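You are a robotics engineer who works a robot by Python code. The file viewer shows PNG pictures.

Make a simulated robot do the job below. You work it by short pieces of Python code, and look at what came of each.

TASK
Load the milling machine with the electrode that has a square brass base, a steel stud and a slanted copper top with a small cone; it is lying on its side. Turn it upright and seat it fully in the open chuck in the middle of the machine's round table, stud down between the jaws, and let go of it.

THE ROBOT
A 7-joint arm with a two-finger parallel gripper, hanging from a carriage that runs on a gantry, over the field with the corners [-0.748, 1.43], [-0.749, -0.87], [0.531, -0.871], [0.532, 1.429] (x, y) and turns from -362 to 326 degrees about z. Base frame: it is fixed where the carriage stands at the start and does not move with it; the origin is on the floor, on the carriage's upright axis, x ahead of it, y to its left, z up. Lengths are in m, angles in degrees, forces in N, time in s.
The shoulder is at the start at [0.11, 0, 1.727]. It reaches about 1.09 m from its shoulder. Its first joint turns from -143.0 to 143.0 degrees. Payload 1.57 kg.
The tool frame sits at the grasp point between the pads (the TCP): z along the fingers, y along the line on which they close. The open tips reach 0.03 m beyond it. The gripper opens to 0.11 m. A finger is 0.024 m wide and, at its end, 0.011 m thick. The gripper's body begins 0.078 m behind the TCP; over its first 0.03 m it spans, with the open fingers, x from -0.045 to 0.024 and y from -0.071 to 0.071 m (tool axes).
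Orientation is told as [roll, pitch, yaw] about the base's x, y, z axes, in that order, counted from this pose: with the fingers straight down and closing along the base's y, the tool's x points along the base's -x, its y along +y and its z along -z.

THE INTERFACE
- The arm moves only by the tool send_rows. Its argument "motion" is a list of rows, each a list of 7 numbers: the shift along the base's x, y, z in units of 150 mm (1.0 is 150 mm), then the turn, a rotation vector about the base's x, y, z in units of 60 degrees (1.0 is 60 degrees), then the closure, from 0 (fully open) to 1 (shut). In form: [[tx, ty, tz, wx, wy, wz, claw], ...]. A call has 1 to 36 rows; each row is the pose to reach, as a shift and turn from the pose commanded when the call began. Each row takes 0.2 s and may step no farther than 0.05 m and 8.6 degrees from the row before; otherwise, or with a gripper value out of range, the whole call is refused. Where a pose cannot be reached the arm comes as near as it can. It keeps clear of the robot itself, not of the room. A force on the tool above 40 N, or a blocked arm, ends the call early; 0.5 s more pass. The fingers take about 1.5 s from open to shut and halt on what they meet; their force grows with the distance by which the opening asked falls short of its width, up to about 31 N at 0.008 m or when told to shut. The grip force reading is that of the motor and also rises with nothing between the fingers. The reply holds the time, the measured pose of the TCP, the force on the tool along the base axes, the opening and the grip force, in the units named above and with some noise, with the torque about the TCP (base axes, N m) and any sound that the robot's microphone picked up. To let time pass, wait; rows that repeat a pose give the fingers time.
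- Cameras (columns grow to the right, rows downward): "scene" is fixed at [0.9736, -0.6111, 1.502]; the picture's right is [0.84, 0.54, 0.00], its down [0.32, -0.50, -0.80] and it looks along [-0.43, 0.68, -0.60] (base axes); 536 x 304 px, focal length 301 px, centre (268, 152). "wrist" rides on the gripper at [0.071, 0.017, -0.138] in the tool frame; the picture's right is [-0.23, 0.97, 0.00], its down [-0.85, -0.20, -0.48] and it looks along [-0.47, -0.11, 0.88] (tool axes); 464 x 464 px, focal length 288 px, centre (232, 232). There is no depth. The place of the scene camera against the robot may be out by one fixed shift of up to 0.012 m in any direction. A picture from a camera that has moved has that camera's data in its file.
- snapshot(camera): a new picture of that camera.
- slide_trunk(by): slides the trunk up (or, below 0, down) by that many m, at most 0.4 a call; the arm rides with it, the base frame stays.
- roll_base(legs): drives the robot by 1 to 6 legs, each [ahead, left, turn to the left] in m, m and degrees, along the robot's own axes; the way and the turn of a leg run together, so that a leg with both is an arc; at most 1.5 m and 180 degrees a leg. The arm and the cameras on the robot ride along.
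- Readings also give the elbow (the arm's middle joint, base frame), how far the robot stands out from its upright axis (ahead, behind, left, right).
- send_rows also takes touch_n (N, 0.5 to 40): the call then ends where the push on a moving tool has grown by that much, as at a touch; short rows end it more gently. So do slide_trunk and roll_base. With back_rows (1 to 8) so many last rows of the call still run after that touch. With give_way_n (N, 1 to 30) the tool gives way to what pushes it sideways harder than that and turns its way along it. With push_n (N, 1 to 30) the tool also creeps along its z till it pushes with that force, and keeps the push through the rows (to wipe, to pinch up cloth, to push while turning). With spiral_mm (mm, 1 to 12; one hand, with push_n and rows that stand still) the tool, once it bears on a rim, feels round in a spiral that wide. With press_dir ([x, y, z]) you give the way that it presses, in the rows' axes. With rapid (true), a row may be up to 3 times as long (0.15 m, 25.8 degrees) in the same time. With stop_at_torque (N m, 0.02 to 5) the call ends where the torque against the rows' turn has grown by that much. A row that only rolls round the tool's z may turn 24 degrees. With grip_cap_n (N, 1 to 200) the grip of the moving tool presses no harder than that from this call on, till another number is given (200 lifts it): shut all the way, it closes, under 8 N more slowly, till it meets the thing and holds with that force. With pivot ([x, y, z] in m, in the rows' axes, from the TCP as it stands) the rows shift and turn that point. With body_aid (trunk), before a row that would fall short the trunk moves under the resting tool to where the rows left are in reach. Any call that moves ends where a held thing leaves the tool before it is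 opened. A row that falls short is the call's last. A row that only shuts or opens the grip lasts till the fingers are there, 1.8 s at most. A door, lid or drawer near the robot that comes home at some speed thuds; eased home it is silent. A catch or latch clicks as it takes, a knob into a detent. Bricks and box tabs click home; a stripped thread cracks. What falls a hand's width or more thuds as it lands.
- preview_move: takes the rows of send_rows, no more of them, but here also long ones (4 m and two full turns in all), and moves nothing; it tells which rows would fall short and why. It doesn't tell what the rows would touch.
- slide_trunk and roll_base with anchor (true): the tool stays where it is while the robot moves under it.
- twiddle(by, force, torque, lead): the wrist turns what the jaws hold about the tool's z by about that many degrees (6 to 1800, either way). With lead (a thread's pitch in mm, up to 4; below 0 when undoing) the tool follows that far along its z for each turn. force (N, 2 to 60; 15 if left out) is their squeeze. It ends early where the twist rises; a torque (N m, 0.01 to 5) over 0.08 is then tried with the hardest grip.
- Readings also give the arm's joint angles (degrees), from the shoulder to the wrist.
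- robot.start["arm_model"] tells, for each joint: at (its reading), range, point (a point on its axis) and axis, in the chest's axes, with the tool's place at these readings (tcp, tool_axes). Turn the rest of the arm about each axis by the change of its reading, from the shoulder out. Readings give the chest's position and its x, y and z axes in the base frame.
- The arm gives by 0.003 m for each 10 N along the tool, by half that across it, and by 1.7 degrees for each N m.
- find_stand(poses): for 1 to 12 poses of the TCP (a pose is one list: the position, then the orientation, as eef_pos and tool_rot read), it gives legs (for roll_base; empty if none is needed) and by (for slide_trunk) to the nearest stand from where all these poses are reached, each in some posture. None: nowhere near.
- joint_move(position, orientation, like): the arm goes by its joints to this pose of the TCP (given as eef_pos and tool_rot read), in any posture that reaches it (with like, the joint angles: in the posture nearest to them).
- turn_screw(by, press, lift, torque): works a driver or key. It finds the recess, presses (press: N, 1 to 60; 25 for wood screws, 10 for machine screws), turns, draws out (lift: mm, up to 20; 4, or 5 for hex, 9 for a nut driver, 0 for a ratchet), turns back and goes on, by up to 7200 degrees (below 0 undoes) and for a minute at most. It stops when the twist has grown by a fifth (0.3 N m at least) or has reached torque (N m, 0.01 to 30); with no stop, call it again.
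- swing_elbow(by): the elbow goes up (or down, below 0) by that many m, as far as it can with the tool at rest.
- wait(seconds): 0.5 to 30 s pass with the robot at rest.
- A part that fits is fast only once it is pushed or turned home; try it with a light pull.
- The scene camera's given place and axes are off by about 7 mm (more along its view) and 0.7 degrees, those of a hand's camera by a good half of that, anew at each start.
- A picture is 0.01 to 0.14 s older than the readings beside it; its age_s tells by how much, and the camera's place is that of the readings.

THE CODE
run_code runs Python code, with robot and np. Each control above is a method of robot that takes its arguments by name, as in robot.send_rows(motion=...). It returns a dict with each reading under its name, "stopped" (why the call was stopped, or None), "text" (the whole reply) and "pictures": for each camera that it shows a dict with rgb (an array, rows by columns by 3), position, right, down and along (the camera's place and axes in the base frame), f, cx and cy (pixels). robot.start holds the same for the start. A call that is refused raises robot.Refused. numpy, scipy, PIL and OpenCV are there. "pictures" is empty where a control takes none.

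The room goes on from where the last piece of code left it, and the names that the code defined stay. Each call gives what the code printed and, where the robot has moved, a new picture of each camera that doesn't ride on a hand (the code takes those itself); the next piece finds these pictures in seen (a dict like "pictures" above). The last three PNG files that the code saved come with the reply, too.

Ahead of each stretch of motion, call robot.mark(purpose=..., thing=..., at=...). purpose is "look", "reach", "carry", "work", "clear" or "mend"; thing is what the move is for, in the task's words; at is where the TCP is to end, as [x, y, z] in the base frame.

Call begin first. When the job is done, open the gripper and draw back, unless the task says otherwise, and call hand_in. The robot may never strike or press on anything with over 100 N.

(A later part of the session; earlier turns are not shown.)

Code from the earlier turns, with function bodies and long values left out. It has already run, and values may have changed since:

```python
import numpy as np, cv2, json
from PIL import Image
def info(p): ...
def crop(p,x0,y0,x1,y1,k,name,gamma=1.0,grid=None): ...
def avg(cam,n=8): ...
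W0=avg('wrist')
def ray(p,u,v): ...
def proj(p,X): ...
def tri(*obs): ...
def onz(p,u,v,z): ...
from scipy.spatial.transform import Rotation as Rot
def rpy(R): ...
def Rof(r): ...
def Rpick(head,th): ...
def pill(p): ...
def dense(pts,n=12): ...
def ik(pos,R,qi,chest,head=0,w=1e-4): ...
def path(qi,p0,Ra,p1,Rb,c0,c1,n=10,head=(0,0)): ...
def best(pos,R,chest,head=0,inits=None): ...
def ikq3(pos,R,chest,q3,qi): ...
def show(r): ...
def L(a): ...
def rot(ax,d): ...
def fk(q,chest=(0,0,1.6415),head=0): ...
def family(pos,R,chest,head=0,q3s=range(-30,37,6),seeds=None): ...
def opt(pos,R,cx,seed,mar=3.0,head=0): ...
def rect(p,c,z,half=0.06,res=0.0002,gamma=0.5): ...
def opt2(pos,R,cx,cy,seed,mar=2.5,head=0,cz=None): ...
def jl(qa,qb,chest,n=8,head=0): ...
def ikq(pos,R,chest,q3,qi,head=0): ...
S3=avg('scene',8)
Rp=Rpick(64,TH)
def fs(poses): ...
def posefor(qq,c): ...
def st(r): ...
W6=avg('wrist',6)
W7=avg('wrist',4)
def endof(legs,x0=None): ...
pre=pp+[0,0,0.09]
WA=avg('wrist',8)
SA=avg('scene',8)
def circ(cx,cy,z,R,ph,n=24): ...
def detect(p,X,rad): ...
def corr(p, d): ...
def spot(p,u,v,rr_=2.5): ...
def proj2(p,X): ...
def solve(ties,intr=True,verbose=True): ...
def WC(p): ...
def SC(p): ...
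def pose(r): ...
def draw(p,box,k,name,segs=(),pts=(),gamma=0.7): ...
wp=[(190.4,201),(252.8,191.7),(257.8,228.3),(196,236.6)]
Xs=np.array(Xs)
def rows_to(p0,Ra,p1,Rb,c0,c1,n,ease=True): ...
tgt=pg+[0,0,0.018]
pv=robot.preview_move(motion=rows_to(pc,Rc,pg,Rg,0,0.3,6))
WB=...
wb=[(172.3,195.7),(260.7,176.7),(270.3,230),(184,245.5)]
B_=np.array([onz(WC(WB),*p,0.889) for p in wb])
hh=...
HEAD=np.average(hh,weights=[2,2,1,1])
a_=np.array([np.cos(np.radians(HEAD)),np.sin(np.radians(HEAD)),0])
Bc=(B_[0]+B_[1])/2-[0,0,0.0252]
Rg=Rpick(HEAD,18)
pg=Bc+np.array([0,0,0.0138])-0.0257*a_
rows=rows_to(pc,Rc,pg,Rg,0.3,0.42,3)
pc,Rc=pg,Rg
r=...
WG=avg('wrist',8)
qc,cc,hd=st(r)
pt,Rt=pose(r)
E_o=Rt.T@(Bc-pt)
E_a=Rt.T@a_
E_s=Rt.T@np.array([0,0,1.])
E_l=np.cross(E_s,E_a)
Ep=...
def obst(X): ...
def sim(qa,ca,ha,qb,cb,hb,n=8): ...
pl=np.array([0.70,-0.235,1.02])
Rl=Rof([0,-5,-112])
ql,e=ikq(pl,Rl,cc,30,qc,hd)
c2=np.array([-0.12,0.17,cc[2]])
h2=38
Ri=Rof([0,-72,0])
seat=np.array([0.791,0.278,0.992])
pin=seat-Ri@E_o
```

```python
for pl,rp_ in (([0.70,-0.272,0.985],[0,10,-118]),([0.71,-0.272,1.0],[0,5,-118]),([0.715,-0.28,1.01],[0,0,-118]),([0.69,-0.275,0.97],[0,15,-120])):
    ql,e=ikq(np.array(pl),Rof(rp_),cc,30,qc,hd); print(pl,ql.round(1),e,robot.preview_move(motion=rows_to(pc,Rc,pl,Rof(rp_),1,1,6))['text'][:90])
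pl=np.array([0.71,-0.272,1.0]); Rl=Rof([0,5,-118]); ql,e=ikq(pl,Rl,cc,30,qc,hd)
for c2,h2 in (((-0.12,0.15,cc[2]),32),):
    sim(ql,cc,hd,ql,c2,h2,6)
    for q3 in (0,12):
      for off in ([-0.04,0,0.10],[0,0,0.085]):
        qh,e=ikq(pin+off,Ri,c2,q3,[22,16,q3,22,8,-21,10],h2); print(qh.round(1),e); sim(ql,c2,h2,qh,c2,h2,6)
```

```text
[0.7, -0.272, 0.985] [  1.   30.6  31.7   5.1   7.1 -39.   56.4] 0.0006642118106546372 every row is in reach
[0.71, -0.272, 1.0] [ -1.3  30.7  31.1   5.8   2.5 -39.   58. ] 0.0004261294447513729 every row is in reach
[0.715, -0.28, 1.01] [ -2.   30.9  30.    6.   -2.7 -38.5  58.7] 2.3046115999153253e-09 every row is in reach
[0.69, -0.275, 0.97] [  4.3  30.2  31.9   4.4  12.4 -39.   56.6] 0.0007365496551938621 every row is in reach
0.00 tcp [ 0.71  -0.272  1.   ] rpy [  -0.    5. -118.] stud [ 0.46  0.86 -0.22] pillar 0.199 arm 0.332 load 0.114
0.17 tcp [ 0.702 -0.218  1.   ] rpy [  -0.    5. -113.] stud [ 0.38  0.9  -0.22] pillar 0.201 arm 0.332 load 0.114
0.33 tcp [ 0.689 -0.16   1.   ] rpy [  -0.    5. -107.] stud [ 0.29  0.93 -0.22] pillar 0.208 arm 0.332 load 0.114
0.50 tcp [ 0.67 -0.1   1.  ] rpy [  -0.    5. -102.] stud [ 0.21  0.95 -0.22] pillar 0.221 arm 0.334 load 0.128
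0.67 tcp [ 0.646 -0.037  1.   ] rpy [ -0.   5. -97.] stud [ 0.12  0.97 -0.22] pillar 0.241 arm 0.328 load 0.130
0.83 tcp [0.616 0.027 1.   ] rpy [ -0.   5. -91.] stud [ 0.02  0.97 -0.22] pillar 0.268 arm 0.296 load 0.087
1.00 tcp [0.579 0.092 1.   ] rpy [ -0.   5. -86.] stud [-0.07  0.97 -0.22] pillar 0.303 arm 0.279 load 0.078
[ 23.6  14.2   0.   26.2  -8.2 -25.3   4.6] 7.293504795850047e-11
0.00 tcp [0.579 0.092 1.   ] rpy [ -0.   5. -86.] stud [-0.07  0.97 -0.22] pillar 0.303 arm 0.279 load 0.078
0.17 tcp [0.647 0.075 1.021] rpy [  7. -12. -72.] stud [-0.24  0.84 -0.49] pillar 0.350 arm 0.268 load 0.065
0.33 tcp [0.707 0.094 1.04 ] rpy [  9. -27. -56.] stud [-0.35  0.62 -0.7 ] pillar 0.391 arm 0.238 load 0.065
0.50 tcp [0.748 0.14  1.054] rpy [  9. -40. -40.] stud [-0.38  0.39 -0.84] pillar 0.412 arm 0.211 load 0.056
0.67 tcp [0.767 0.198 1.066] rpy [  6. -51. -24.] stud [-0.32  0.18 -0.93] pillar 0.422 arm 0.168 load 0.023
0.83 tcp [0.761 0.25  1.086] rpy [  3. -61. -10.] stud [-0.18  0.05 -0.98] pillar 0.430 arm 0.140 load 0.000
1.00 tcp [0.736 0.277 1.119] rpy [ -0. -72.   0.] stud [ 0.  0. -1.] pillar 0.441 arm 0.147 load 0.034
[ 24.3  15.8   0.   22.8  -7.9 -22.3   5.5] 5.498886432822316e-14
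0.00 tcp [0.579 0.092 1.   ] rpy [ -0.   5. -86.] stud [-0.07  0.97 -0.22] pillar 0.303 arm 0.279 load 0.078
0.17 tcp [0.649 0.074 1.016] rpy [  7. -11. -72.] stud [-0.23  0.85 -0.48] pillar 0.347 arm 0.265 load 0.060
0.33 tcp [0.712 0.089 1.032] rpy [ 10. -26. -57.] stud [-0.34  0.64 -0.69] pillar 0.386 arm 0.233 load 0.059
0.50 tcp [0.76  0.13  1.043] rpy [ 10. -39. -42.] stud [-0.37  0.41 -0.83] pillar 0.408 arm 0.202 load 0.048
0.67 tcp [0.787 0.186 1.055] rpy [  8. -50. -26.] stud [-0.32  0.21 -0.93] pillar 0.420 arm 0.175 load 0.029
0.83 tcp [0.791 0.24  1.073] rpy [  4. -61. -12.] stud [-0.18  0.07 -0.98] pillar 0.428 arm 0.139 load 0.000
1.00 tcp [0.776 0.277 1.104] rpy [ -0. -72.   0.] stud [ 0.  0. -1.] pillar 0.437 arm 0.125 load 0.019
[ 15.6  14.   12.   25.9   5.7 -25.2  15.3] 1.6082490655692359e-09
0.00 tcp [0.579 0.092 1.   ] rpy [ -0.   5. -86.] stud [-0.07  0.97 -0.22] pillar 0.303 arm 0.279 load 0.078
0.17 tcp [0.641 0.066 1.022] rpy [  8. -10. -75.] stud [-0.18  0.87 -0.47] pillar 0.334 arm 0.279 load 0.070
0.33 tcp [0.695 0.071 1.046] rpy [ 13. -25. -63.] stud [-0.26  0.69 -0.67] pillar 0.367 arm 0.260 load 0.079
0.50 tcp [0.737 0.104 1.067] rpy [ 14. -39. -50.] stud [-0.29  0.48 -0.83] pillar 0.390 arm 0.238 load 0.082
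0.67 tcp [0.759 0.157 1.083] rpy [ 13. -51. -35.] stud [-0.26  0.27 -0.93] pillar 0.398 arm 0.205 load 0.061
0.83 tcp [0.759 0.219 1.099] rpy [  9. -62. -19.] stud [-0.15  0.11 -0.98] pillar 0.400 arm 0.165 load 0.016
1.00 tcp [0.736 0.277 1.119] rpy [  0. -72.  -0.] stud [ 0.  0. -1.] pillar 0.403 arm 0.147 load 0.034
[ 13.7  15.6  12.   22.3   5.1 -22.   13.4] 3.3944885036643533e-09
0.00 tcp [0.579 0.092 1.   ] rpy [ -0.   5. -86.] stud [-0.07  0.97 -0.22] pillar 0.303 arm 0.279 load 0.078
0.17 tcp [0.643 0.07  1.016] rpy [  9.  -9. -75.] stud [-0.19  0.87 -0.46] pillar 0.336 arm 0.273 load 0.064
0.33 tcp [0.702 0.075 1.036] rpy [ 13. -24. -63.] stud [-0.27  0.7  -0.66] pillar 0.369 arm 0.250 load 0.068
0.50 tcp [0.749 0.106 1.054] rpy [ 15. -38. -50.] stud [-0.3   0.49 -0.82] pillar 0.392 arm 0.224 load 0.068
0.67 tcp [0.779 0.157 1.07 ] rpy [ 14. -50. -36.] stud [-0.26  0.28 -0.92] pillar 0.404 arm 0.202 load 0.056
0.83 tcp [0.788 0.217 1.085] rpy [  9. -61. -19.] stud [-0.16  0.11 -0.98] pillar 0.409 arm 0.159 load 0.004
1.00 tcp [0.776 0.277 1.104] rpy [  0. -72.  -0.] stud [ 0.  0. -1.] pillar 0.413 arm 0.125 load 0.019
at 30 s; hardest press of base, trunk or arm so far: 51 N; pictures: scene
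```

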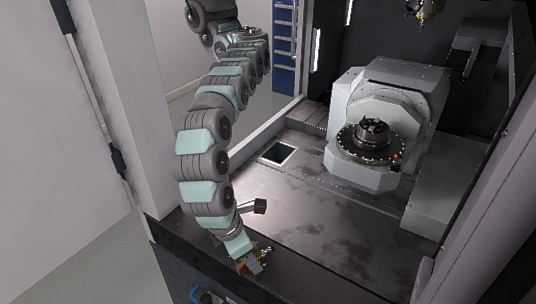

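```python
pl=np.array([0.705,-0.274,0.99]); Rl=Rof([0,6,-119])
rv=Rot.from_matrix(Rl@Rc.T).as_rotvec(degrees=True); d=pl-pc
rows=[]
for sz,so in ((0.05,0),(0.16,0.0),(0.34,0.12),(0.55,0.35),(0.76,0.62),(0.92,0.86),(1,1)):
    rows.append(L(np.r_[d[0]*so/0.15,d[1]*so/0.15,d[2]*sz/0.15,rv*so/60,1.0]))
print(robot.preview_move(motion=rows)['text'])
robot.mark(purpose='carry',thing='electrode',at=L(pl))
r=robot.send_rows(motion=rows); print(r['text']); pc,Rc=pl,Rl
qc,cc,hd=st(r); print('clear',pill(dense(fk(qc,cc,hd)[0],4)).min())
WL=avg('wrist',8); crop(WL,0,0,464,464,2,'w.png',0.7,20)
Image.fromarray(np.hstack([crop(WG,150,100,290,310,5,'a.png',0.7,10),crop(WL,150,100,290,310,5,'a.png',0.7,10)])).save('a.png')
```

```text
every row is in reach
time_s: 32.3
eef_pos: [0.7041, -0.2717, 0.9881]
tool_rot: [-0.1, 5.9, -119.2]
force: [1.0, -0.4, -10.9]
ft_torque: [0.01, -0.03, -0.04]
opening: 0.0509
gripper_force: 30.4
joint angles: [-2.9, 30.7, 32.8, 3.8, 3.2, -36.5, 57.3]
elbow: [0.5888, -0.1061, 1.2652]
joints allow a turn about the tool's z of: [110.0, -230.0]
trunk travel left (down, up): [-0.226, 0.369]
robot x, y, heading: [0.1503, 0.15, -0.2]
stands out: [0.62, 0.14, 0.1, 0.509]
chest position: [0.1498, 0.1506, 1.3163]
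chest axes: [[1.0, -0.0032, -0.0006], [0.0032, 1.0, 0.0005], [0.0006, -0.0005, 1.0]]
hardest press of base, trunk or arm so far: 51 N
stops so far: 5
clear 0.19494732324273742
at 32 s; hardest press of base, trunk or arm so far: 51 N; pictures: scene, w.png, a.png
```

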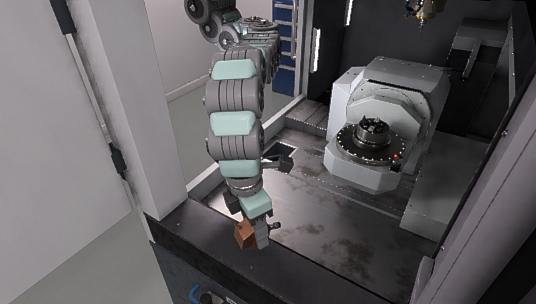

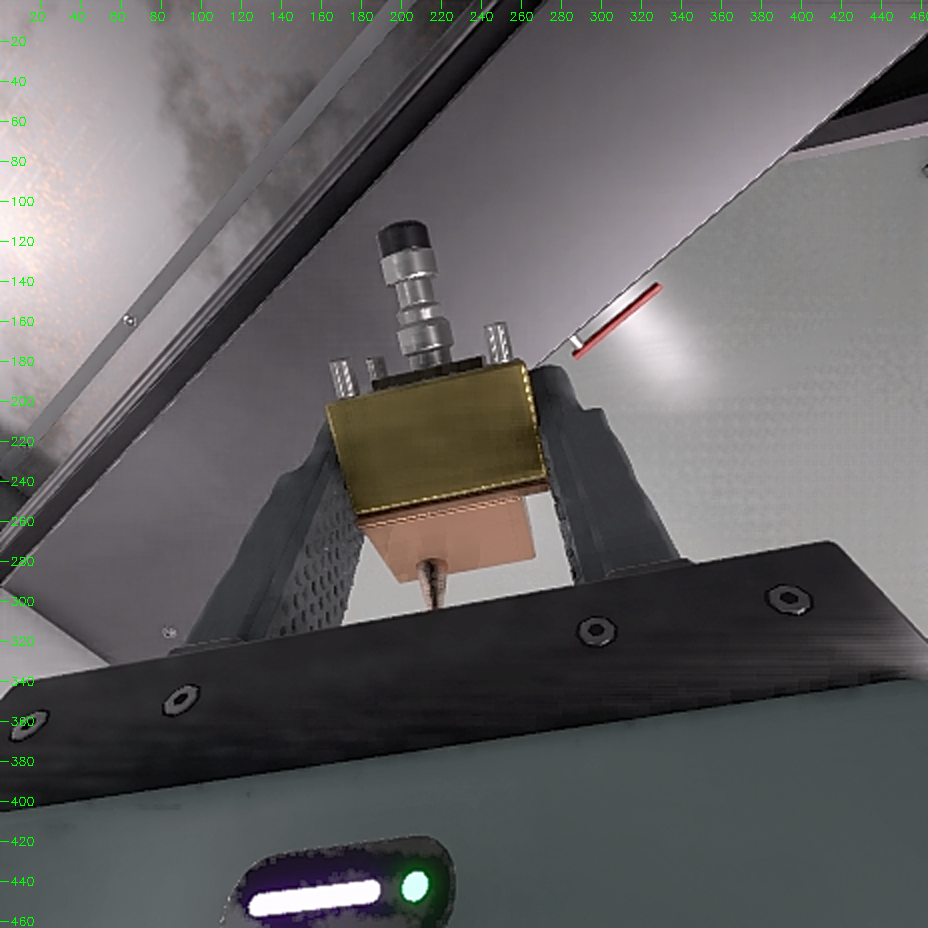

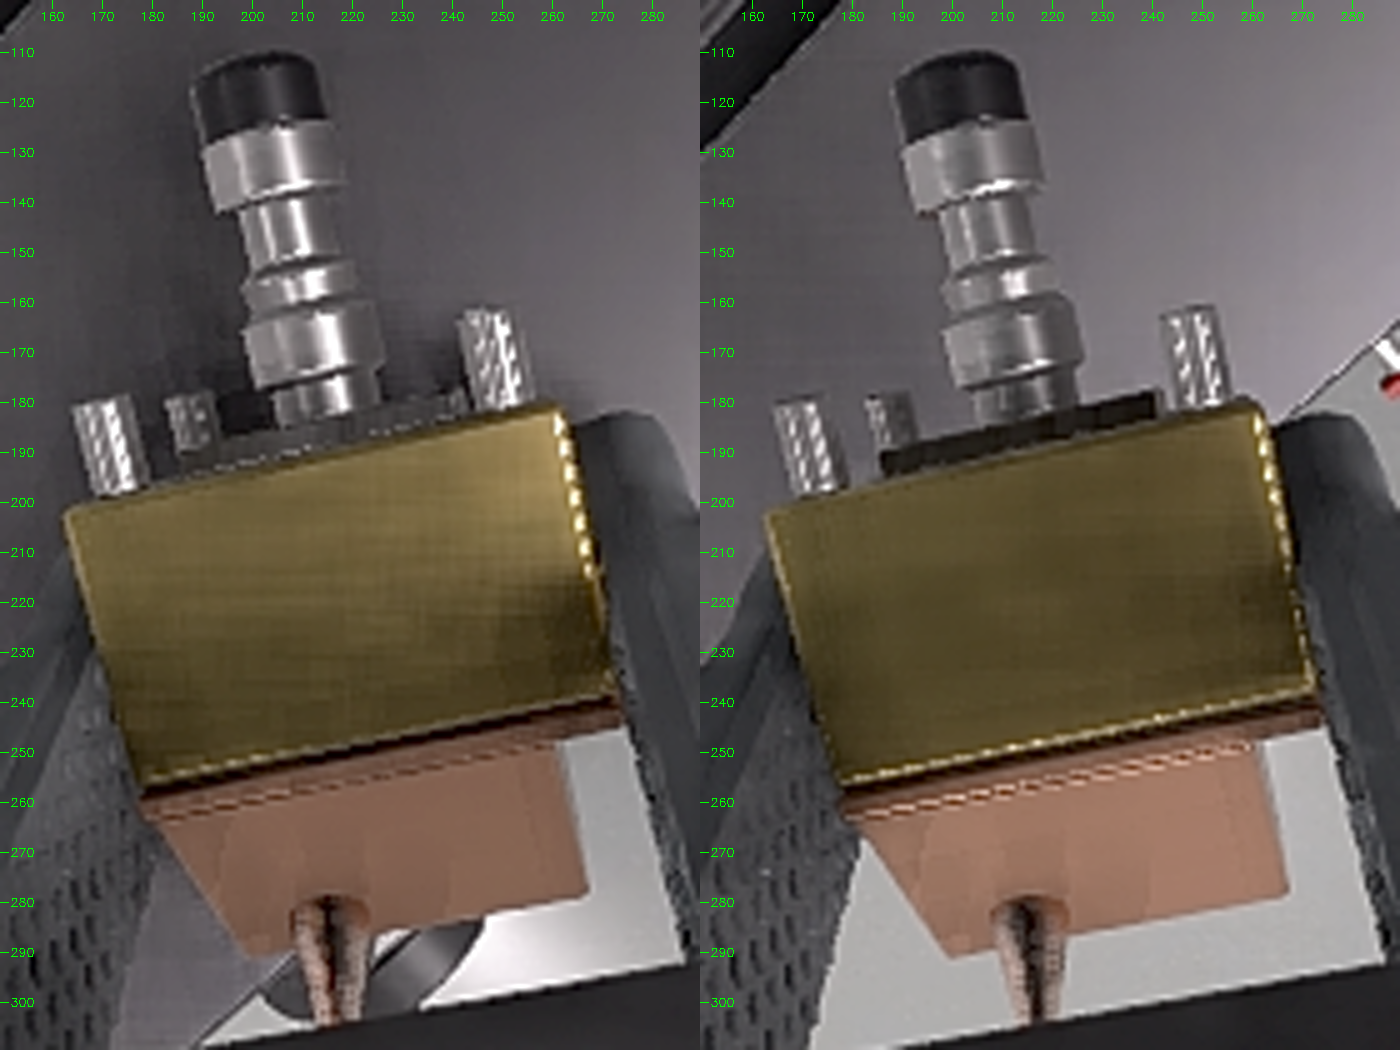

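```python
for x in (-0.45,-0.5,-0.55,-0.6,-0.65,-0.7,-0.75):
    legs,by=fs([[x,0.7,1.3,0,-90,135],[0.75,0.2,1.45,0,-100,0]]); print(x,None if legs is None else endof(legs),by)
c2=np.array([-0.13,0.15,cc[2]]); h2=36
sim(qc,cc,hd,qc,c2,h2,6)
for off in ([-0.05,-0.02,0.15],[-0.06,0,0.14]):
    qh,e=ikq(pin+off,Ri,c2,14,[22,16,14,22,8,-21,10],h2); print(qh.round(1),e); sim(qc,c2,h2,qh,c2,h2,8)
```

```text
-0.45 [ 0.075  0.076 -0.183] 0.0
-0.5 [ 0.075  0.151 -0.183] -0.1
-0.55 [ 0.075  0.151 -0.183] -0.1
-0.6 [-0.     0.151 -0.183] 0.0
-0.65 [ 0.     0.226 -0.183] 0.0
-0.7 [-0.075  0.226 -0.183] 0.0
-0.75 [-0.075  0.301 -0.183] 0.0
0.00 tcp [ 0.704 -0.272  0.989] rpy [  -0.    6. -119.] stud [ 0.48  0.85 -0.21] pillar 0.195 arm 0.321 load 0.104
0.17 tcp [ 0.699 -0.212  0.989] rpy [  -0.    6. -113.] stud [ 0.39  0.9  -0.21] pillar 0.200 arm 0.321 load 0.104
0.33 tcp [ 0.687 -0.148  0.989] rpy [  -0.    6. -107.] stud [ 0.29  0.93 -0.21] pillar 0.211 arm 0.321 load 0.105
0.50 tcp [ 0.668 -0.08   0.989] rpy [  -0.    6. -101.] stud [ 0.19  0.96 -0.21] pillar 0.229 arm 0.326 load 0.119
0.67 tcp [ 0.642 -0.009  0.989] rpy [ -0.   6. -95.] stud [ 0.09  0.97 -0.21] pillar 0.254 arm 0.304 load 0.101
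0.83 tcp [0.608 0.063 0.989] rpy [ -0.   6. -89.] stud [-0.01  0.98 -0.21] pillar 0.289 arm 0.273 load 0.070
1.00 tcp [0.567 0.136 0.989] rpy [ -0.   6. -83.] stud [-0.12  0.97 -0.21] pillar 0.333 arm 0.264 load 0.074
[ 21.4  14.9  14.   25.8  11.6 -25.7  14.4] 1.0466620421019257e-11
0.00 tcp [0.567 0.136 0.989] rpy [ -0.   6. -83.] stud [-0.12  0.97 -0.21] pillar 0.333 arm 0.264 load 0.074
0.12 tcp [0.617 0.103 1.014] rpy [  7.  -5. -76.] stud [-0.19  0.9  -0.39] pillar 0.344 arm 0.273 load 0.064
0.25 tcp [0.661 0.088 1.042] rpy [ 12. -16. -68.] stud [-0.25  0.79 -0.56] pillar 0.359 arm 0.273 load 0.075
0.38 tcp [0.699 0.091 1.069] rpy [ 15. -27. -60.] stud [-0.28  0.66 -0.7 ] pillar 0.376 arm 0.270 load 0.094
0.50 tcp [0.728 0.109 1.094] rpy [ 16. -38. -51.] stud [-0.29  0.5  -0.82] pillar 0.390 arm 0.261 load 0.105
0.62 tcp [0.746 0.139 1.114] rpy [ 16. -47. -40.] stud [-0.27  0.34 -0.9 ] pillar 0.393 arm 0.239 load 0.085
0.75 tcp [0.752 0.177 1.132] rpy [ 13. -56. -29.] stud [-0.21  0.2  -0.96] pillar 0.393 arm 0.217 load 0.067
0.88 tcp [0.746 0.218 1.149] rpy [  8. -64. -16.] stud [-0.12  0.09 -0.99] pillar 0.391 arm 0.200 load 0.066
1.00 tcp [0.726 0.257 1.169] rpy [  0. -72.  -0.] stud [ 0.  0. -1.] pillar 0.389 arm 0.193 load 0.084
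[ 19.4  14.1  14.   26.4   9.2 -26.   16.6] 1.857881941861681e-13
0.00 tcp [0.567 0.136 0.989] rpy [ -0.   6. -83.] stud [-0.12  0.97 -0.21] pillar 0.333 arm 0.264 load 0.074
0.12 tcp [0.616 0.103 1.014] rpy [  7.  -5. -76.] stud [-0.19  0.9  -0.4 ] pillar 0.346 arm 0.272 load 0.064
0.25 tcp [0.661 0.09  1.041] rpy [ 12. -17. -68.] stud [-0.24  0.79 -0.57] pillar 0.364 arm 0.271 load 0.074
0.38 tcp [0.698 0.095 1.068] rpy [ 15. -28. -60.] stud [-0.28  0.64 -0.71] pillar 0.384 arm 0.266 load 0.091
0.50 tcp [0.726 0.117 1.091] rpy [ 16. -39. -50.] stud [-0.29  0.49 -0.82] pillar 0.399 arm 0.250 load 0.100
0.62 tcp [0.743 0.151 1.11 ] rpy [ 15. -48. -40.] stud [-0.26  0.33 -0.91] pillar 0.402 arm 0.225 load 0.076
0.75 tcp [0.747 0.192 1.125] rpy [ 12. -57. -28.] stud [-0.2   0.19 -0.96] pillar 0.402 arm 0.200 load 0.055
0.88 tcp [0.738 0.236 1.141] rpy [  8. -65. -15.] stud [-0.12  0.08 -0.99] pillar 0.400 arm 0.183 load 0.056
1.00 tcp [0.716 0.277 1.159] rpy [  0. -72.  -0.] stud [ 0.  0. -1.] pillar 0.400 arm 0.179 load 0.075
at 32 s; hardest press of base, trunk or arm so far: 51 N; pictures: scene
```

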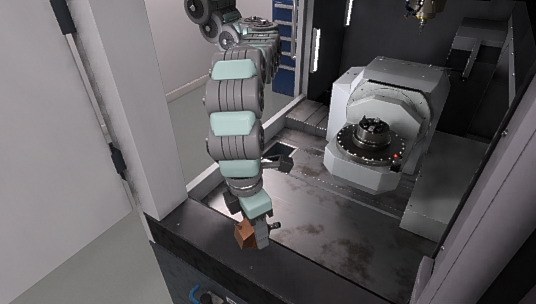

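```python
c2=np.array([-0.09,0.15,cc[2]]); h2=28
sim(qc,cc,hd,qc,c2,h2,4)
qh,e=ikq(pin+[-0.045,-0.015,0.13],Ri,c2,12,[22,16,14,22,8,-21,10],h2); print(qh.round(1),e); sim(qc,c2,h2,qh,c2,h2,8)
qs,e=ikq(pin,Ri,c2,12,qh,h2); print(qs.round(1),e,obst(dense(fk(qs,c2,h2)[0][:15],3)).min())
T_=np.radians(h2); ab=rot('z',-h2/2)[:2,:2]@(c2-cc)[:2]/(np.sin(T_/2)/(T_/2)); print(ab)
robot.mark(purpose='carry',thing='electrode',at=L(fk(qc,c2,h2)[0][-1]))
r=robot.roll_base(legs=[[float(ab[0]),float(ab[1]),float(h2)]]); print(r['text'])
WM=avg('wrist',4); crop(WM,0,0,464,464,2,'w.png',0.7,20);
```

```text
0.00 tcp [ 0.704 -0.272  0.989] rpy [  -0.    6. -119.] stud [ 0.48  0.85 -0.21] pillar 0.195 arm 0.321 load 0.104
0.25 tcp [ 0.692 -0.201  0.989] rpy [  -0.    6. -112.] stud [ 0.37  0.9  -0.21] pillar 0.197 arm 0.321 load 0.104
0.50 tcp [ 0.67  -0.125  0.989] rpy [  -0.    6. -105.] stud [ 0.26  0.94 -0.21] pillar 0.208 arm 0.322 load 0.110
0.75 tcp [ 0.639 -0.045  0.989] rpy [ -0.   6. -98.] stud [ 0.14  0.97 -0.21] pillar 0.229 arm 0.326 load 0.131
1.00 tcp [0.598 0.039 0.989] rpy [ -0.   6. -91.] stud [ 0.02  0.98 -0.21] pillar 0.265 arm 0.285 load 0.085
[ 14.5  12.3  12.   29.1   7.2 -27.6  16.8] 2.582276574271056e-09
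0.00 tcp [0.598 0.039 0.989] rpy [ -0.   6. -91.] stud [ 0.02  0.98 -0.21] pillar 0.265 arm 0.285 load 0.085
0.12 tcp [0.646 0.008 1.016] rpy [  7.  -6. -83.] stud [-0.08  0.91 -0.41] pillar 0.289 arm 0.302 load 0.100
0.25 tcp [0.691 0.001 1.044] rpy [ 11. -18. -74.] stud [-0.16  0.79 -0.59] pillar 0.316 arm 0.300 load 0.122
0.38 tcp [0.73  0.017 1.069] rpy [ 13. -30. -64.] stud [-0.23  0.64 -0.73] pillar 0.342 arm 0.283 load 0.130
0.50 tcp [0.76  0.052 1.089] rpy [ 14. -40. -53.] stud [-0.26  0.47 -0.84] pillar 0.357 arm 0.262 load 0.125
0.62 tcp [0.776 0.101 1.104] rpy [ 12. -49. -40.] stud [-0.25  0.31 -0.92] pillar 0.366 arm 0.244 load 0.112
0.75 tcp [0.777 0.157 1.116] rpy [  9. -57. -27.] stud [-0.2   0.17 -0.96] pillar 0.371 arm 0.217 load 0.070
0.88 tcp [0.761 0.213 1.13 ] rpy [  6. -65. -14.] stud [-0.12  0.06 -0.99] pillar 0.373 arm 0.186 load 0.047
1.00 tcp [0.731 0.262 1.149] rpy [  0. -72.  -0.] stud [ 0.  0. -1.] pillar 0.378 arm 0.176 load 0.064
[  8.3  10.8  12.   22.8   0.5 -18.3  20.7] 1.9696499760192488e-09 0.11177363960073881
[-0.2352  0.058 ]
time_s: 35.0
eef_pos: [0.6281, -0.0118, 0.9918]
tool_rot: [-0.1, 6.3, -95.8]
force: [-0.4, -0.1, -0.5]
ft_torque: [-0.02, -0.03, 0.0]
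opening: 0.0
gripper_force: 20.8
joint angles: [-2.7, 31.2, 32.7, 3.7, 2.0, -36.6, 57.0]
elbow: [0.4567, 0.0965, 1.2658]
trunk travel left (down, up): [-0.25, 0.345]
robot x, y, heading: [-0.0507, 0.1555, 23.2]
stands out: [0.619, 0.14, 0.1, 0.51]
chest position: [-0.0493, 0.1583, 1.3121]
chest axes: [[0.9189, 0.3945, 0.0], [-0.3945, 0.9189, 0.0], [0.0, 0.0, 1.0]]
heard: thud
hardest press of base, trunk or arm so far: 51 N
stops so far: 5
stopped in leg 1: the held thing left the tool; the commanded pose is now the measured one
at 35 s; hardest press of base, trunk or arm so far: 51 N; pictures: scene, w.png
```

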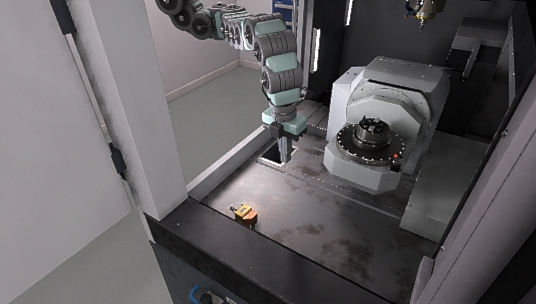

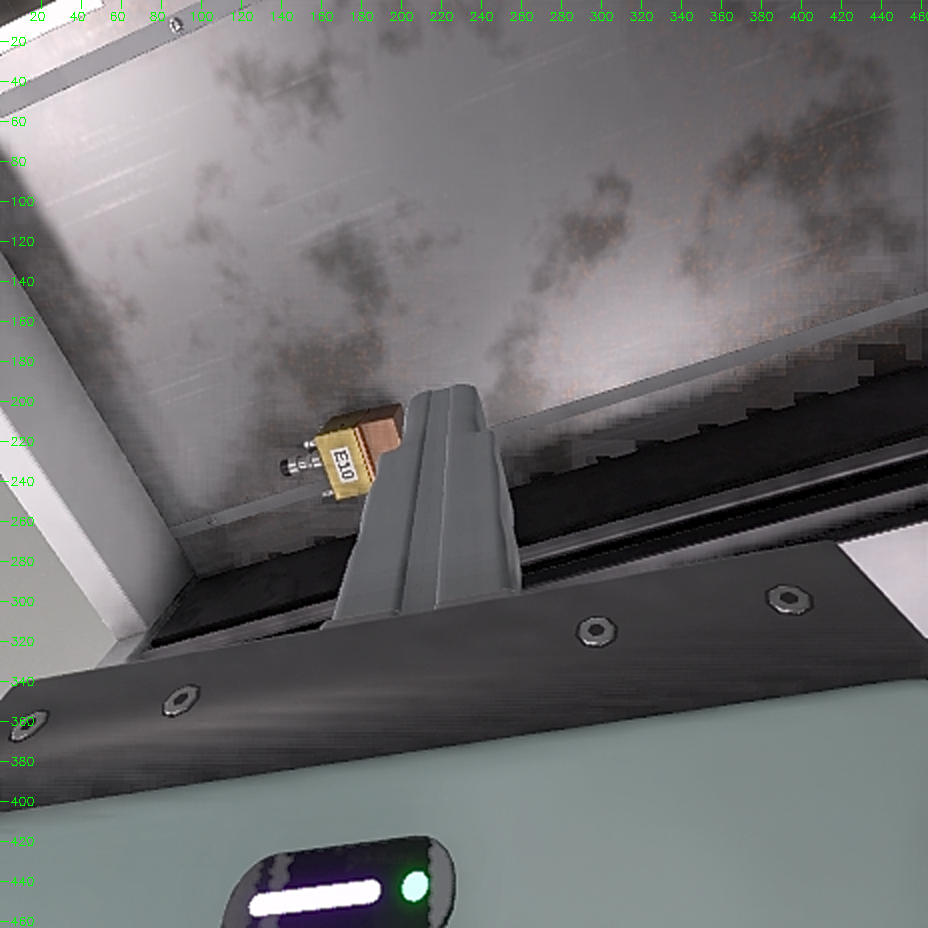

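```python
WM=avg('wrist',8); SM=avg('scene',8)
crop(WM,125,185,225,265,11,'a.png',0.7,10)
crop(SM,215,190,275,240,16,'b.png',0.6,10)
crop(WM,0,150,330,350,4,'c.png',0.45,20);
```

```text
at 35 s; hardest press of base, trunk or arm so far: 51 N; pictures: a.png, b.png, c.png
```

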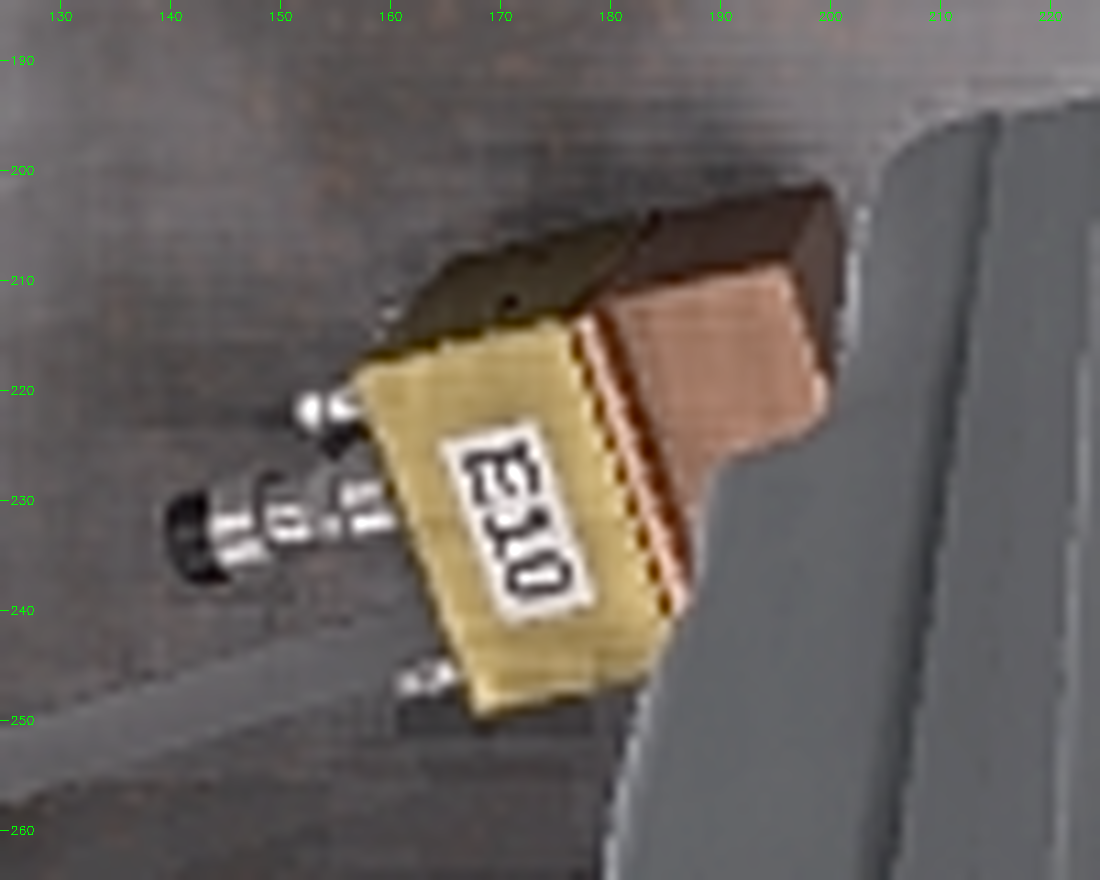

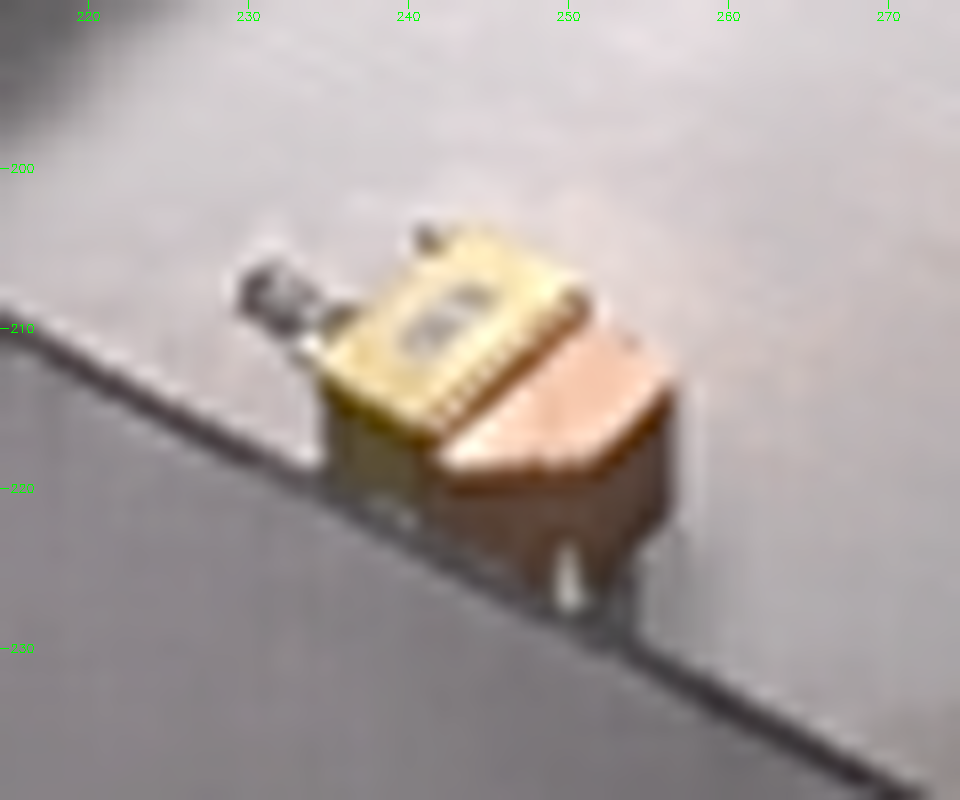

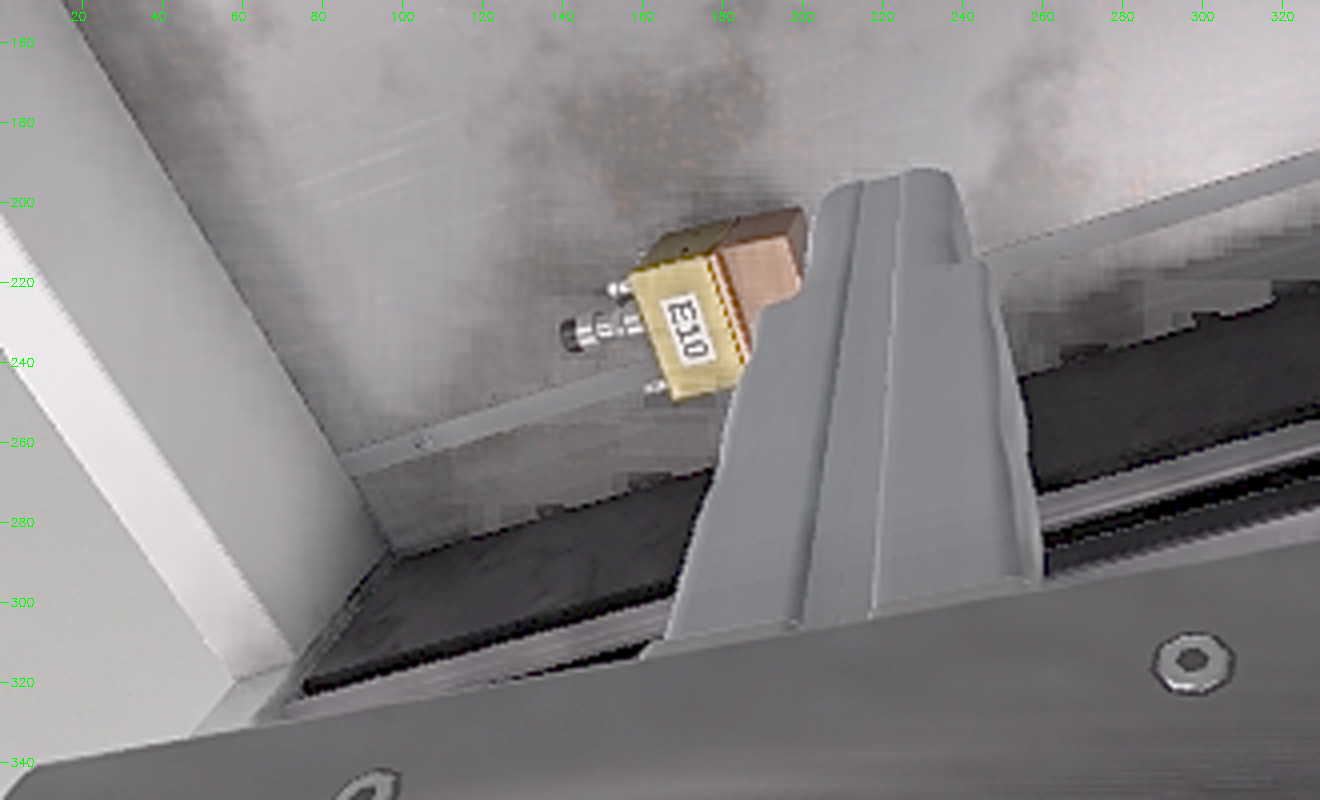

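```python
wm=[(156.8,218.3),(177.3,213.3),(168,250.2)]; sm=[(244,203.3),(251.2,207.6),(233.9,213.2)]
Y=[]
for a,b in zip(wm,sm):
    X,e=tri((WC(WM),*a),(SC(SM),*b)); Y.append(X); print(X,e)
for z in (0.745,0.752,0.76):
    Yz=np.array([onz(WC(WM),*a,z) for a in wm]); print(z,Yz.ravel(),np.linalg.norm(Yz[1]-Yz[0]),np.linalg.norm(Yz[2]-Yz[0]),np.degrees(np.arctan2(*(Yz[0]-Yz[1])[1::-1])),np.degrees(np.arctan2(*(Yz[2]-Yz[0])[1::-1]))-90)
print('bottom corner',onz(WC(WM),164.7,208.8,0.702),'stud tip',onz(WC(WM),139.8,234.3,0.727))
# cross-sections of the front wall: lines parallel to x, as (y,z) rays from several views
def yz(p,u,v):
    o,d=ray(WC(p),u,v); return o[1],o[2],d[1]/-d[2]
def sect(name,*ob):
    Aa=[];bb=[]
    for p,u,v in ob:
        y0,z0,k=yz(p,u,v); Aa.append([1,k]); bb.append(y0+k*z0)
    s,res,_,_=np.linalg.lstsq(np.array(Aa),np.array(bb),rcond=None); print(name,s,np.array(Aa)@s-bb)
crop(W6,200,230,320,320,8,'a.png',0.35,10); crop(WA,100,60,220,200,7,'b.png',0.4,10); crop(WM,250,190,370,300,8,'c.png',0.35,10);
```

```text
[ 0.4984 -0.0521  0.753 ] [0.002, 0.002]
[ 0.5295 -0.0544  0.7524] [0.0015, 0.0015]
[ 0.4937 -0.1039  0.7507] [0.0005, 0.0005]
0.745 [ 0.4972 -0.0535  0.745   0.5286 -0.0558  0.745   0.4918 -0.1059  0.745 ] 0.031438810679230544 0.05271528604353989 175.71600472076074 -185.9146287628439
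0.752 [ 0.5001 -0.0517  0.752   0.5309 -0.054   0.752   0.4948 -0.1032  0.752 ] 0.030873147896892793 0.05176680629093838 175.71600472076076 -185.9146287628438
0.76 [ 0.5034 -0.0497  0.76    0.5335 -0.052   0.76    0.4982 -0.1001  0.76  ] 0.030226676145649577 0.050682829430822425 175.71600472076074 -185.9146287628439
bottom corner [ 0.4983 -0.0536  0.702 ] stud tip [ 0.4535 -0.0738  0.727 ]
at 35 s; hardest press of base, trunk or arm so far: 51 N; pictures: a.png, b.png, c.png
```

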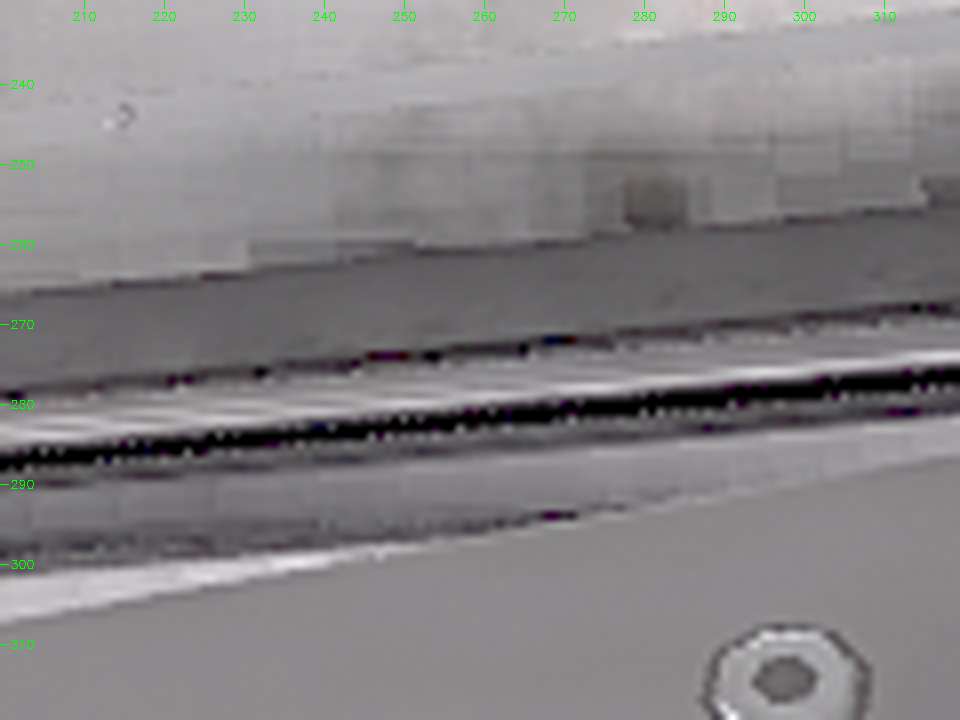

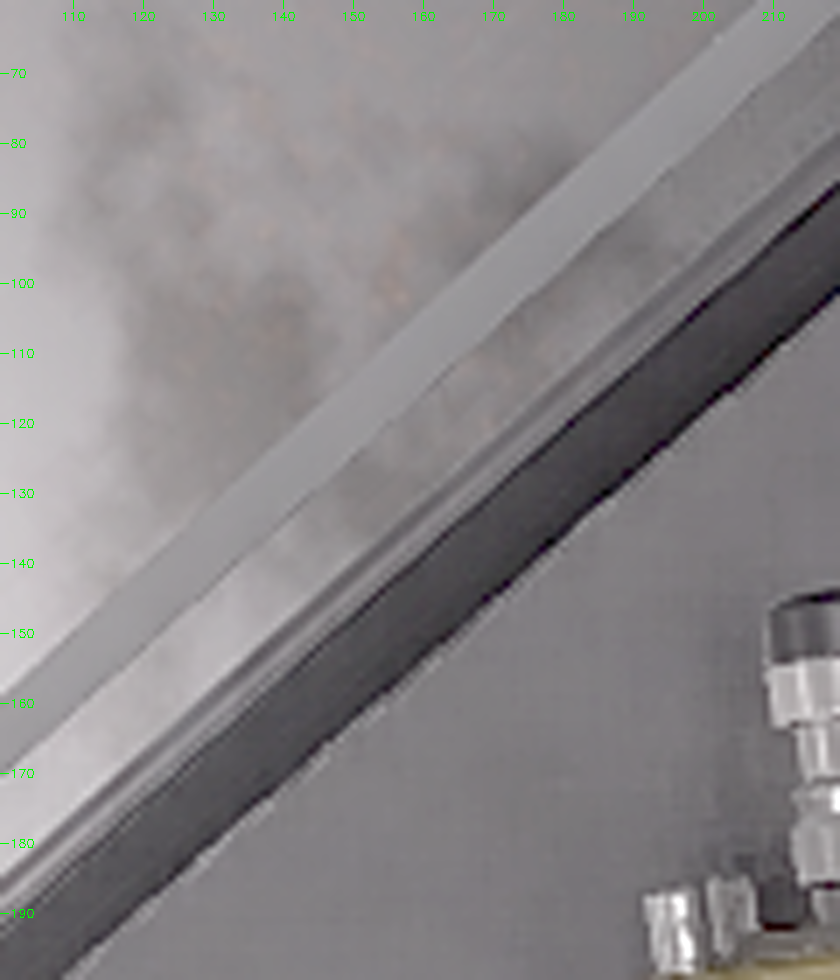

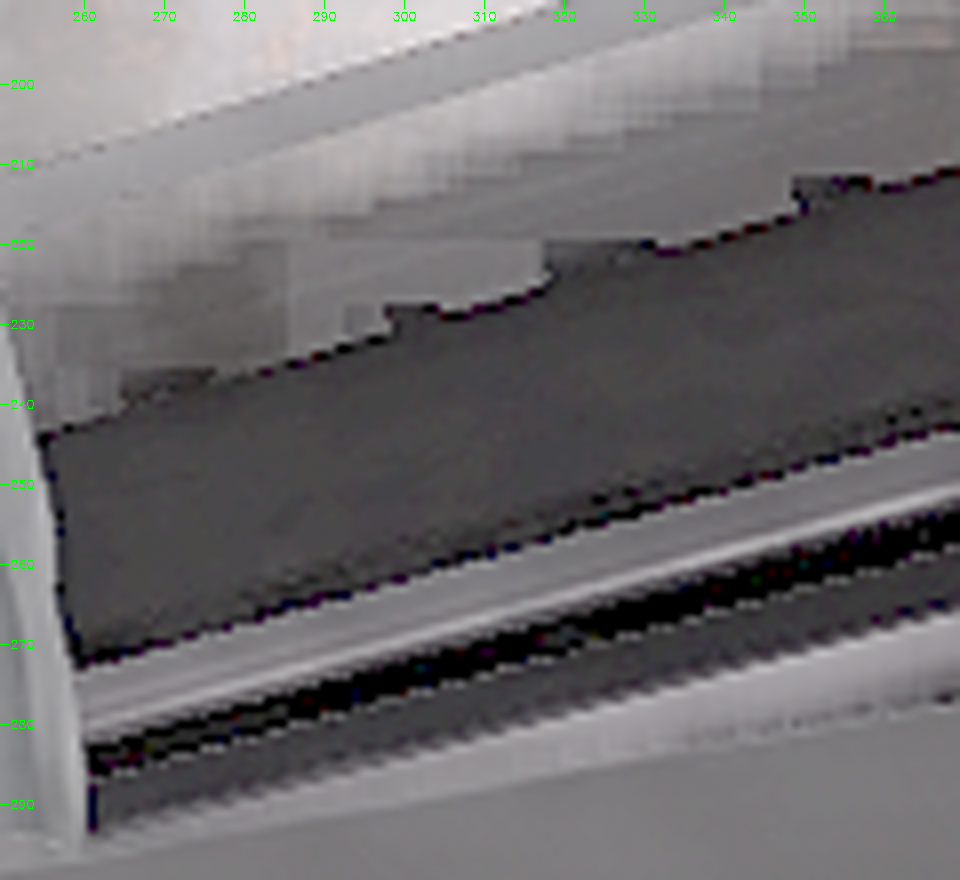

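```python
print('wall foot',onz(WC(WM),290,234.5,0.702),onz(WC(W6),250,262,0.702))
sect('sill top inner edge',(WM,300,282),(W6,220,300),(WA,160,157))
sect('rail bottom',(WM,300,262),(W6,250,274.5))
sect('rail top/inner',(WM,300,272),(W6,250,282.5),(WA,160,132))
for v in (132,139,157): print([onz(WC(WA),160,v,z)[1].round(4) for z in (0.78,0.80,0.82,0.84)])
for v in (262,272,277,282): print([onz(WC(WM),300,v,z)[1].round(4) for z in (0.78,0.80,0.82,0.84)])
print('side wall',onz(WC(WM),60,218,0.702),onz(WC(WM),30,249,0.85),onz(WC(WM),30,280,0.85))
qc,cc,hd=st(r); print(qc,cc,hd)
HEAD=174.8; a_=np.array([np.cos(np.radians(HEAD)),np.sin(np.radians(HEAD)),0])
Bc=np.array([0.4972,-0.0777,0.727])
for th in (25,35):
    Rg=Rpick(HEAD,th); c_,s_=np.cos(np.radians(th)),np.sin(np.radians(th))
    s0=-0.0205+0.024*s_; sT=s0-0.012*s_+0.03*c_; hT=0.007+0.012*c_+0.03*s_
    pg=Bc+[0,0,sT]-hT*a_; print('TH',th,pg,sT,hT,rpy(Rg))
    Ri=Rof([0,th-90,0]); pin=np.array([0.791-sT,0.278,0.992+hT])
    for cz in (1.31,1.22,1.14):
        c_=(cc[0],cc[1],cz); print(' chest',cz)
        for qq,cl,pts in family(pg,Rg,c_,hd,q3s=[0,15,30],seeds=[[40,28,0,-10,0,-25,0]]): print('   pick',qq.round(1),'pillar %.3f arm %.3f'%(cl,obst(dense(pts[:14],3)).min()))
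        for qq,cl,pts in family(pin,Ri,c_,hd,q3s=[0,20],seeds=[[30,30,0,-12,0,15,0],[30,10,0,20,0,-10,0]]): print('   ins ',qq.round(1),'arm %.3f'%obst(dense(pts[:14],3)).min())
```

```text
wall foot [ 0.6748 -0.1585  0.702 ] [ 0.5883 -0.1549  0.702 ]
sill top inner edge [-0.1838  0.8119] [-0.0075  0.0101 -0.0026]
rail bottom [-0.1445  0.8169] [0. 0.]
rail top/inner [-0.1624  0.8114] [-0.0004  0.0005 -0.0001]
[np.float64(-0.1526), np.float64(-0.1587), np.float64(-0.1649), np.float64(-0.1711)]
[np.float64(-0.1583), np.float64(-0.1641), np.float64(-0.17), np.float64(-0.1758)]
[np.float64(-0.1733), np.float64(-0.1782), np.float64(-0.1832), np.float64(-0.1881)]
[np.float64(-0.1665), np.float64(-0.1546), np.float64(-0.1427), np.float64(-0.1308)]
[np.float64(-0.1821), np.float64(-0.1693), np.float64(-0.1565), np.float64(-0.1437)]
[np.float64(-0.1901), np.float64(-0.1768), np.float64(-0.1636), np.float64(-0.1503)]
[np.float64(-0.1982), np.float64(-0.1845), np.float64(-0.1708), np.float64(-0.1571)]
side wall [ 0.3295 -0.014   0.702 ] [ 0.3889 -0.0155  0.85  ] [ 0.365  -0.0504  0.85  ]
[ -2.7  31.2  32.7   3.7   2.  -36.6  57. ] [-0.0493  0.1583  1.3121] 23.234702242586273
TH 25 [ 0.5276 -0.0805  0.7388] 0.01176065275198789 0.030554241296660782 [-0.  25.  -5.2]
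 chest 1.31
   ins  [ 13.5  10.3  -0.   26.9  -9.2 -24.7   6.7] arm 0.130
   ins  [  0.1   9.7  20.   26.   13.7 -24.   27.6] arm 0.131
 chest 1.22
   pick [ 48.9  30.6   0.   -5.6  -8.5 -31.1 -19.2] pillar 0.157 arm 0.126
   ins  [ 13.3  13.3  -0.   28.3  -9.  -29.5   4.5] arm 0.081
   ins  [  2.5  12.8  20.   27.5  17.9 -28.5  24.2] arm 0.102
 chest 1.14
   pick [ 48.9  35.4   0.   -9.5  -8.5 -30.6 -19. ] pillar 0.157 arm 0.126
   pick [ 27.7  33.6  15.   -5.7 -16.9 -33.  -27.1] pillar 0.157 arm 0.126
   ins  [ 13.2  16.6  -0.   28.5  -9.2 -33.    2.8] arm 0.038
   ins  [  2.8  16.3  20.   27.7  20.4 -31.9  21.1] arm 0.055
TH 35 [ 0.5311 -0.0808  0.738 ] 0.010957478564882304 0.03403711762199928 [-0.  35.  -5.2]
 chest 1.31
   ins  [ 13.9  12.8   0.   26.3  -7.6 -29.7   5.5] arm 0.133
   ins  [  0.1  12.3  20.   25.2  19.9 -28.4  22.8] arm 0.133
 chest 1.22
   ins  [ 13.7  16.    0.   27.1  -7.9 -34.    3.8] arm 0.108
   ins  [  1.3  15.7  20.   26.1  22.2 -32.6  20.2] arm 0.125
 chest 1.14
   ins  [ 13.6  19.6   0.   26.7  -8.5 -37.    2.5] arm 0.072
   ins  [  0.4  19.4  20.   25.6  22.3 -35.6  16.6] arm 0.085
at 35 s; hardest press of base, trunk or arm so far: 51 N; pictures: none, as the robot has not moved
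```

```python
pt,Rt=pose(r)
def intool(p,u,v,axis,val,pt=pt,Rt=Rt):
    o,d=ray(WC(p),u,v); o=Rt.T@(o-pt); d=Rt.T@d; return o+d*(val-o[axis])/d[axis]
for uv in ((415,271),(250,297),(20,338),(440,292),(463,340)):
    print(uv,intool(WM,*uv,2,-0.078),intool(WM,*uv,0,0.024))
# wall profile: brightness along lines parallel to x, as a function of the ray's slope
import matplotlib; matplotlib.use('Agg'); import matplotlib.pyplot as plt
fig,ax=plt.subplots(figsize=(12,10))
def prof(p,xs,ys,z):
    q=WC(p); g=cv2.cvtColor(p['rgb'],cv2.COLOR_RGB2GRAY).astype(np.float32); out=[]
    for y in ys:
        uv=proj(q,np.c_[xs,np.full(len(xs),y),np.full(len(xs),z)])-0.5
        out.append(np.median(cv2.remap(g,uv[None,:,0].astype(np.float32),uv[None,:,1].astype(np.float32),cv2.INTER_LINEAR)))
    return np.array(out),q['position']
ys=np.arange(-0.22,-0.09,0.0005)
for (n,p,xs) in (('WM',WM,np.linspace(0.68,0.76,30)),('W6',W6,np.linspace(0.47,0.55,30)),('WA',WA,np.linspace(0.6,0.7,30)),('WL',WL,np.linspace(0.6,0.7,30)),('W0',W0,np.linspace(0.78,0.9,30)),('W7',W7,np.linspace(0.5,0.55,30))):
    v,o=prof(p,xs,ys,0.81); ax.plot(ys,np.log(v+3),label=n+' %.3f %.3f slope %.2f'%(o[1],o[2],(o[1]+0.16)/(o[2]-0.81)))
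ax.legend(); ax.grid(); fig.savefig('a.png',dpi=90)
crop(S3,320,20,405,110,11,'b.png',0.6,10); crop(SA,200,190,290,290,9,'c.png',0.6,10);
```

```text
(415, 271) [ 0.0224  0.0565 -0.078 ] [ 0.024   0.0555 -0.0798]
(250, 297) [ 0.0234  0.0156 -0.078 ] [ 0.024   0.0157 -0.0786]
(20, 338) [ 0.0234 -0.0511 -0.078 ] [ 0.024  -0.0502 -0.0786]
(440, 292) [ 0.014   0.0632 -0.078 ] [ 0.024   0.0565 -0.0875]
(463, 340) [-0.0062  0.0716 -0.078 ] [ 0.024   0.0532 -0.0994]
Traceback (most recent call last):
  File "code55", line 7, in <module>
    import matplotlib; matplotlib.use('Agg'); import matplotlib.pyplot as plt
    ^^^^^^^^^^^^^^^^^
ModuleNotFoundError: No module named 'matplotlib'
at 35 s; hardest press of base, trunk or arm so far: 51 N; pictures: none, as the robot has not moved
```

```python
def prof(p,xs,ys,z):
    q=WC(p); g=cv2.cvtColor(p['rgb'],cv2.COLOR_RGB2GRAY).astype(np.float32); out=[]
    for y in ys:
        uv=proj(q,np.c_[xs,np.full(len(xs),y),np.full(len(xs),z)])-0.5
        out.append(np.median(cv2.remap(g,uv[None,:,0].astype(np.float32),uv[None,:,1].astype(np.float32),cv2.INTER_LINEAR)))
    return np.array(out),q['position']
ys=np.arange(-0.22,-0.10,0.0002); strips=[]
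for (n,p,xs) in (('WA',WA,np.linspace(0.6,0.7,30)),('WL',WL,np.linspace(0.6,0.7,30)),('WG',WG,np.linspace(0.62,0.68,30)),('W6',W6,np.linspace(0.47,0.52,30)),('WM',WM,np.linspace(0.66,0.72,30)),('W7',W7,np.linspace(0.5,0.55,30)),('W0',W0,np.linspace(0.78,0.9,30))):
    v,o=prof(p,xs,ys,0.81); s=np.tile(((v/255)**0.4*255).astype(np.uint8)[None,:,None],(90,1,3)); s=cv2.resize(s,(1200,90))
    cv2.putText(s,n+' slope %.2f'%((o[1]+0.16)/(o[2]-0.81)),(1000,20),0,0.6,(255,0,0),2); strips.append(s)
im=np.vstack(strips)
for y in np.arange(-0.21,-0.10,0.01):
    X=int((y+0.22)/0.0001); cv2.line(im,(X,0),(X,12),(0,255,0),1); cv2.putText(im,'%.2f'%y,(X-20,28),0,0.5,(0,255,0),1)
Image.fromarray(im).save('a.png')
crop(S3,320,20,405,110,11,'b.png',0.6,10); crop(WM,20,270,170,350,9,'c.png',0.4,10);
```

```text
at 35 s; hardest press of base, trunk or arm so far: 51 N; pictures: a.png, b.png, c.png
```

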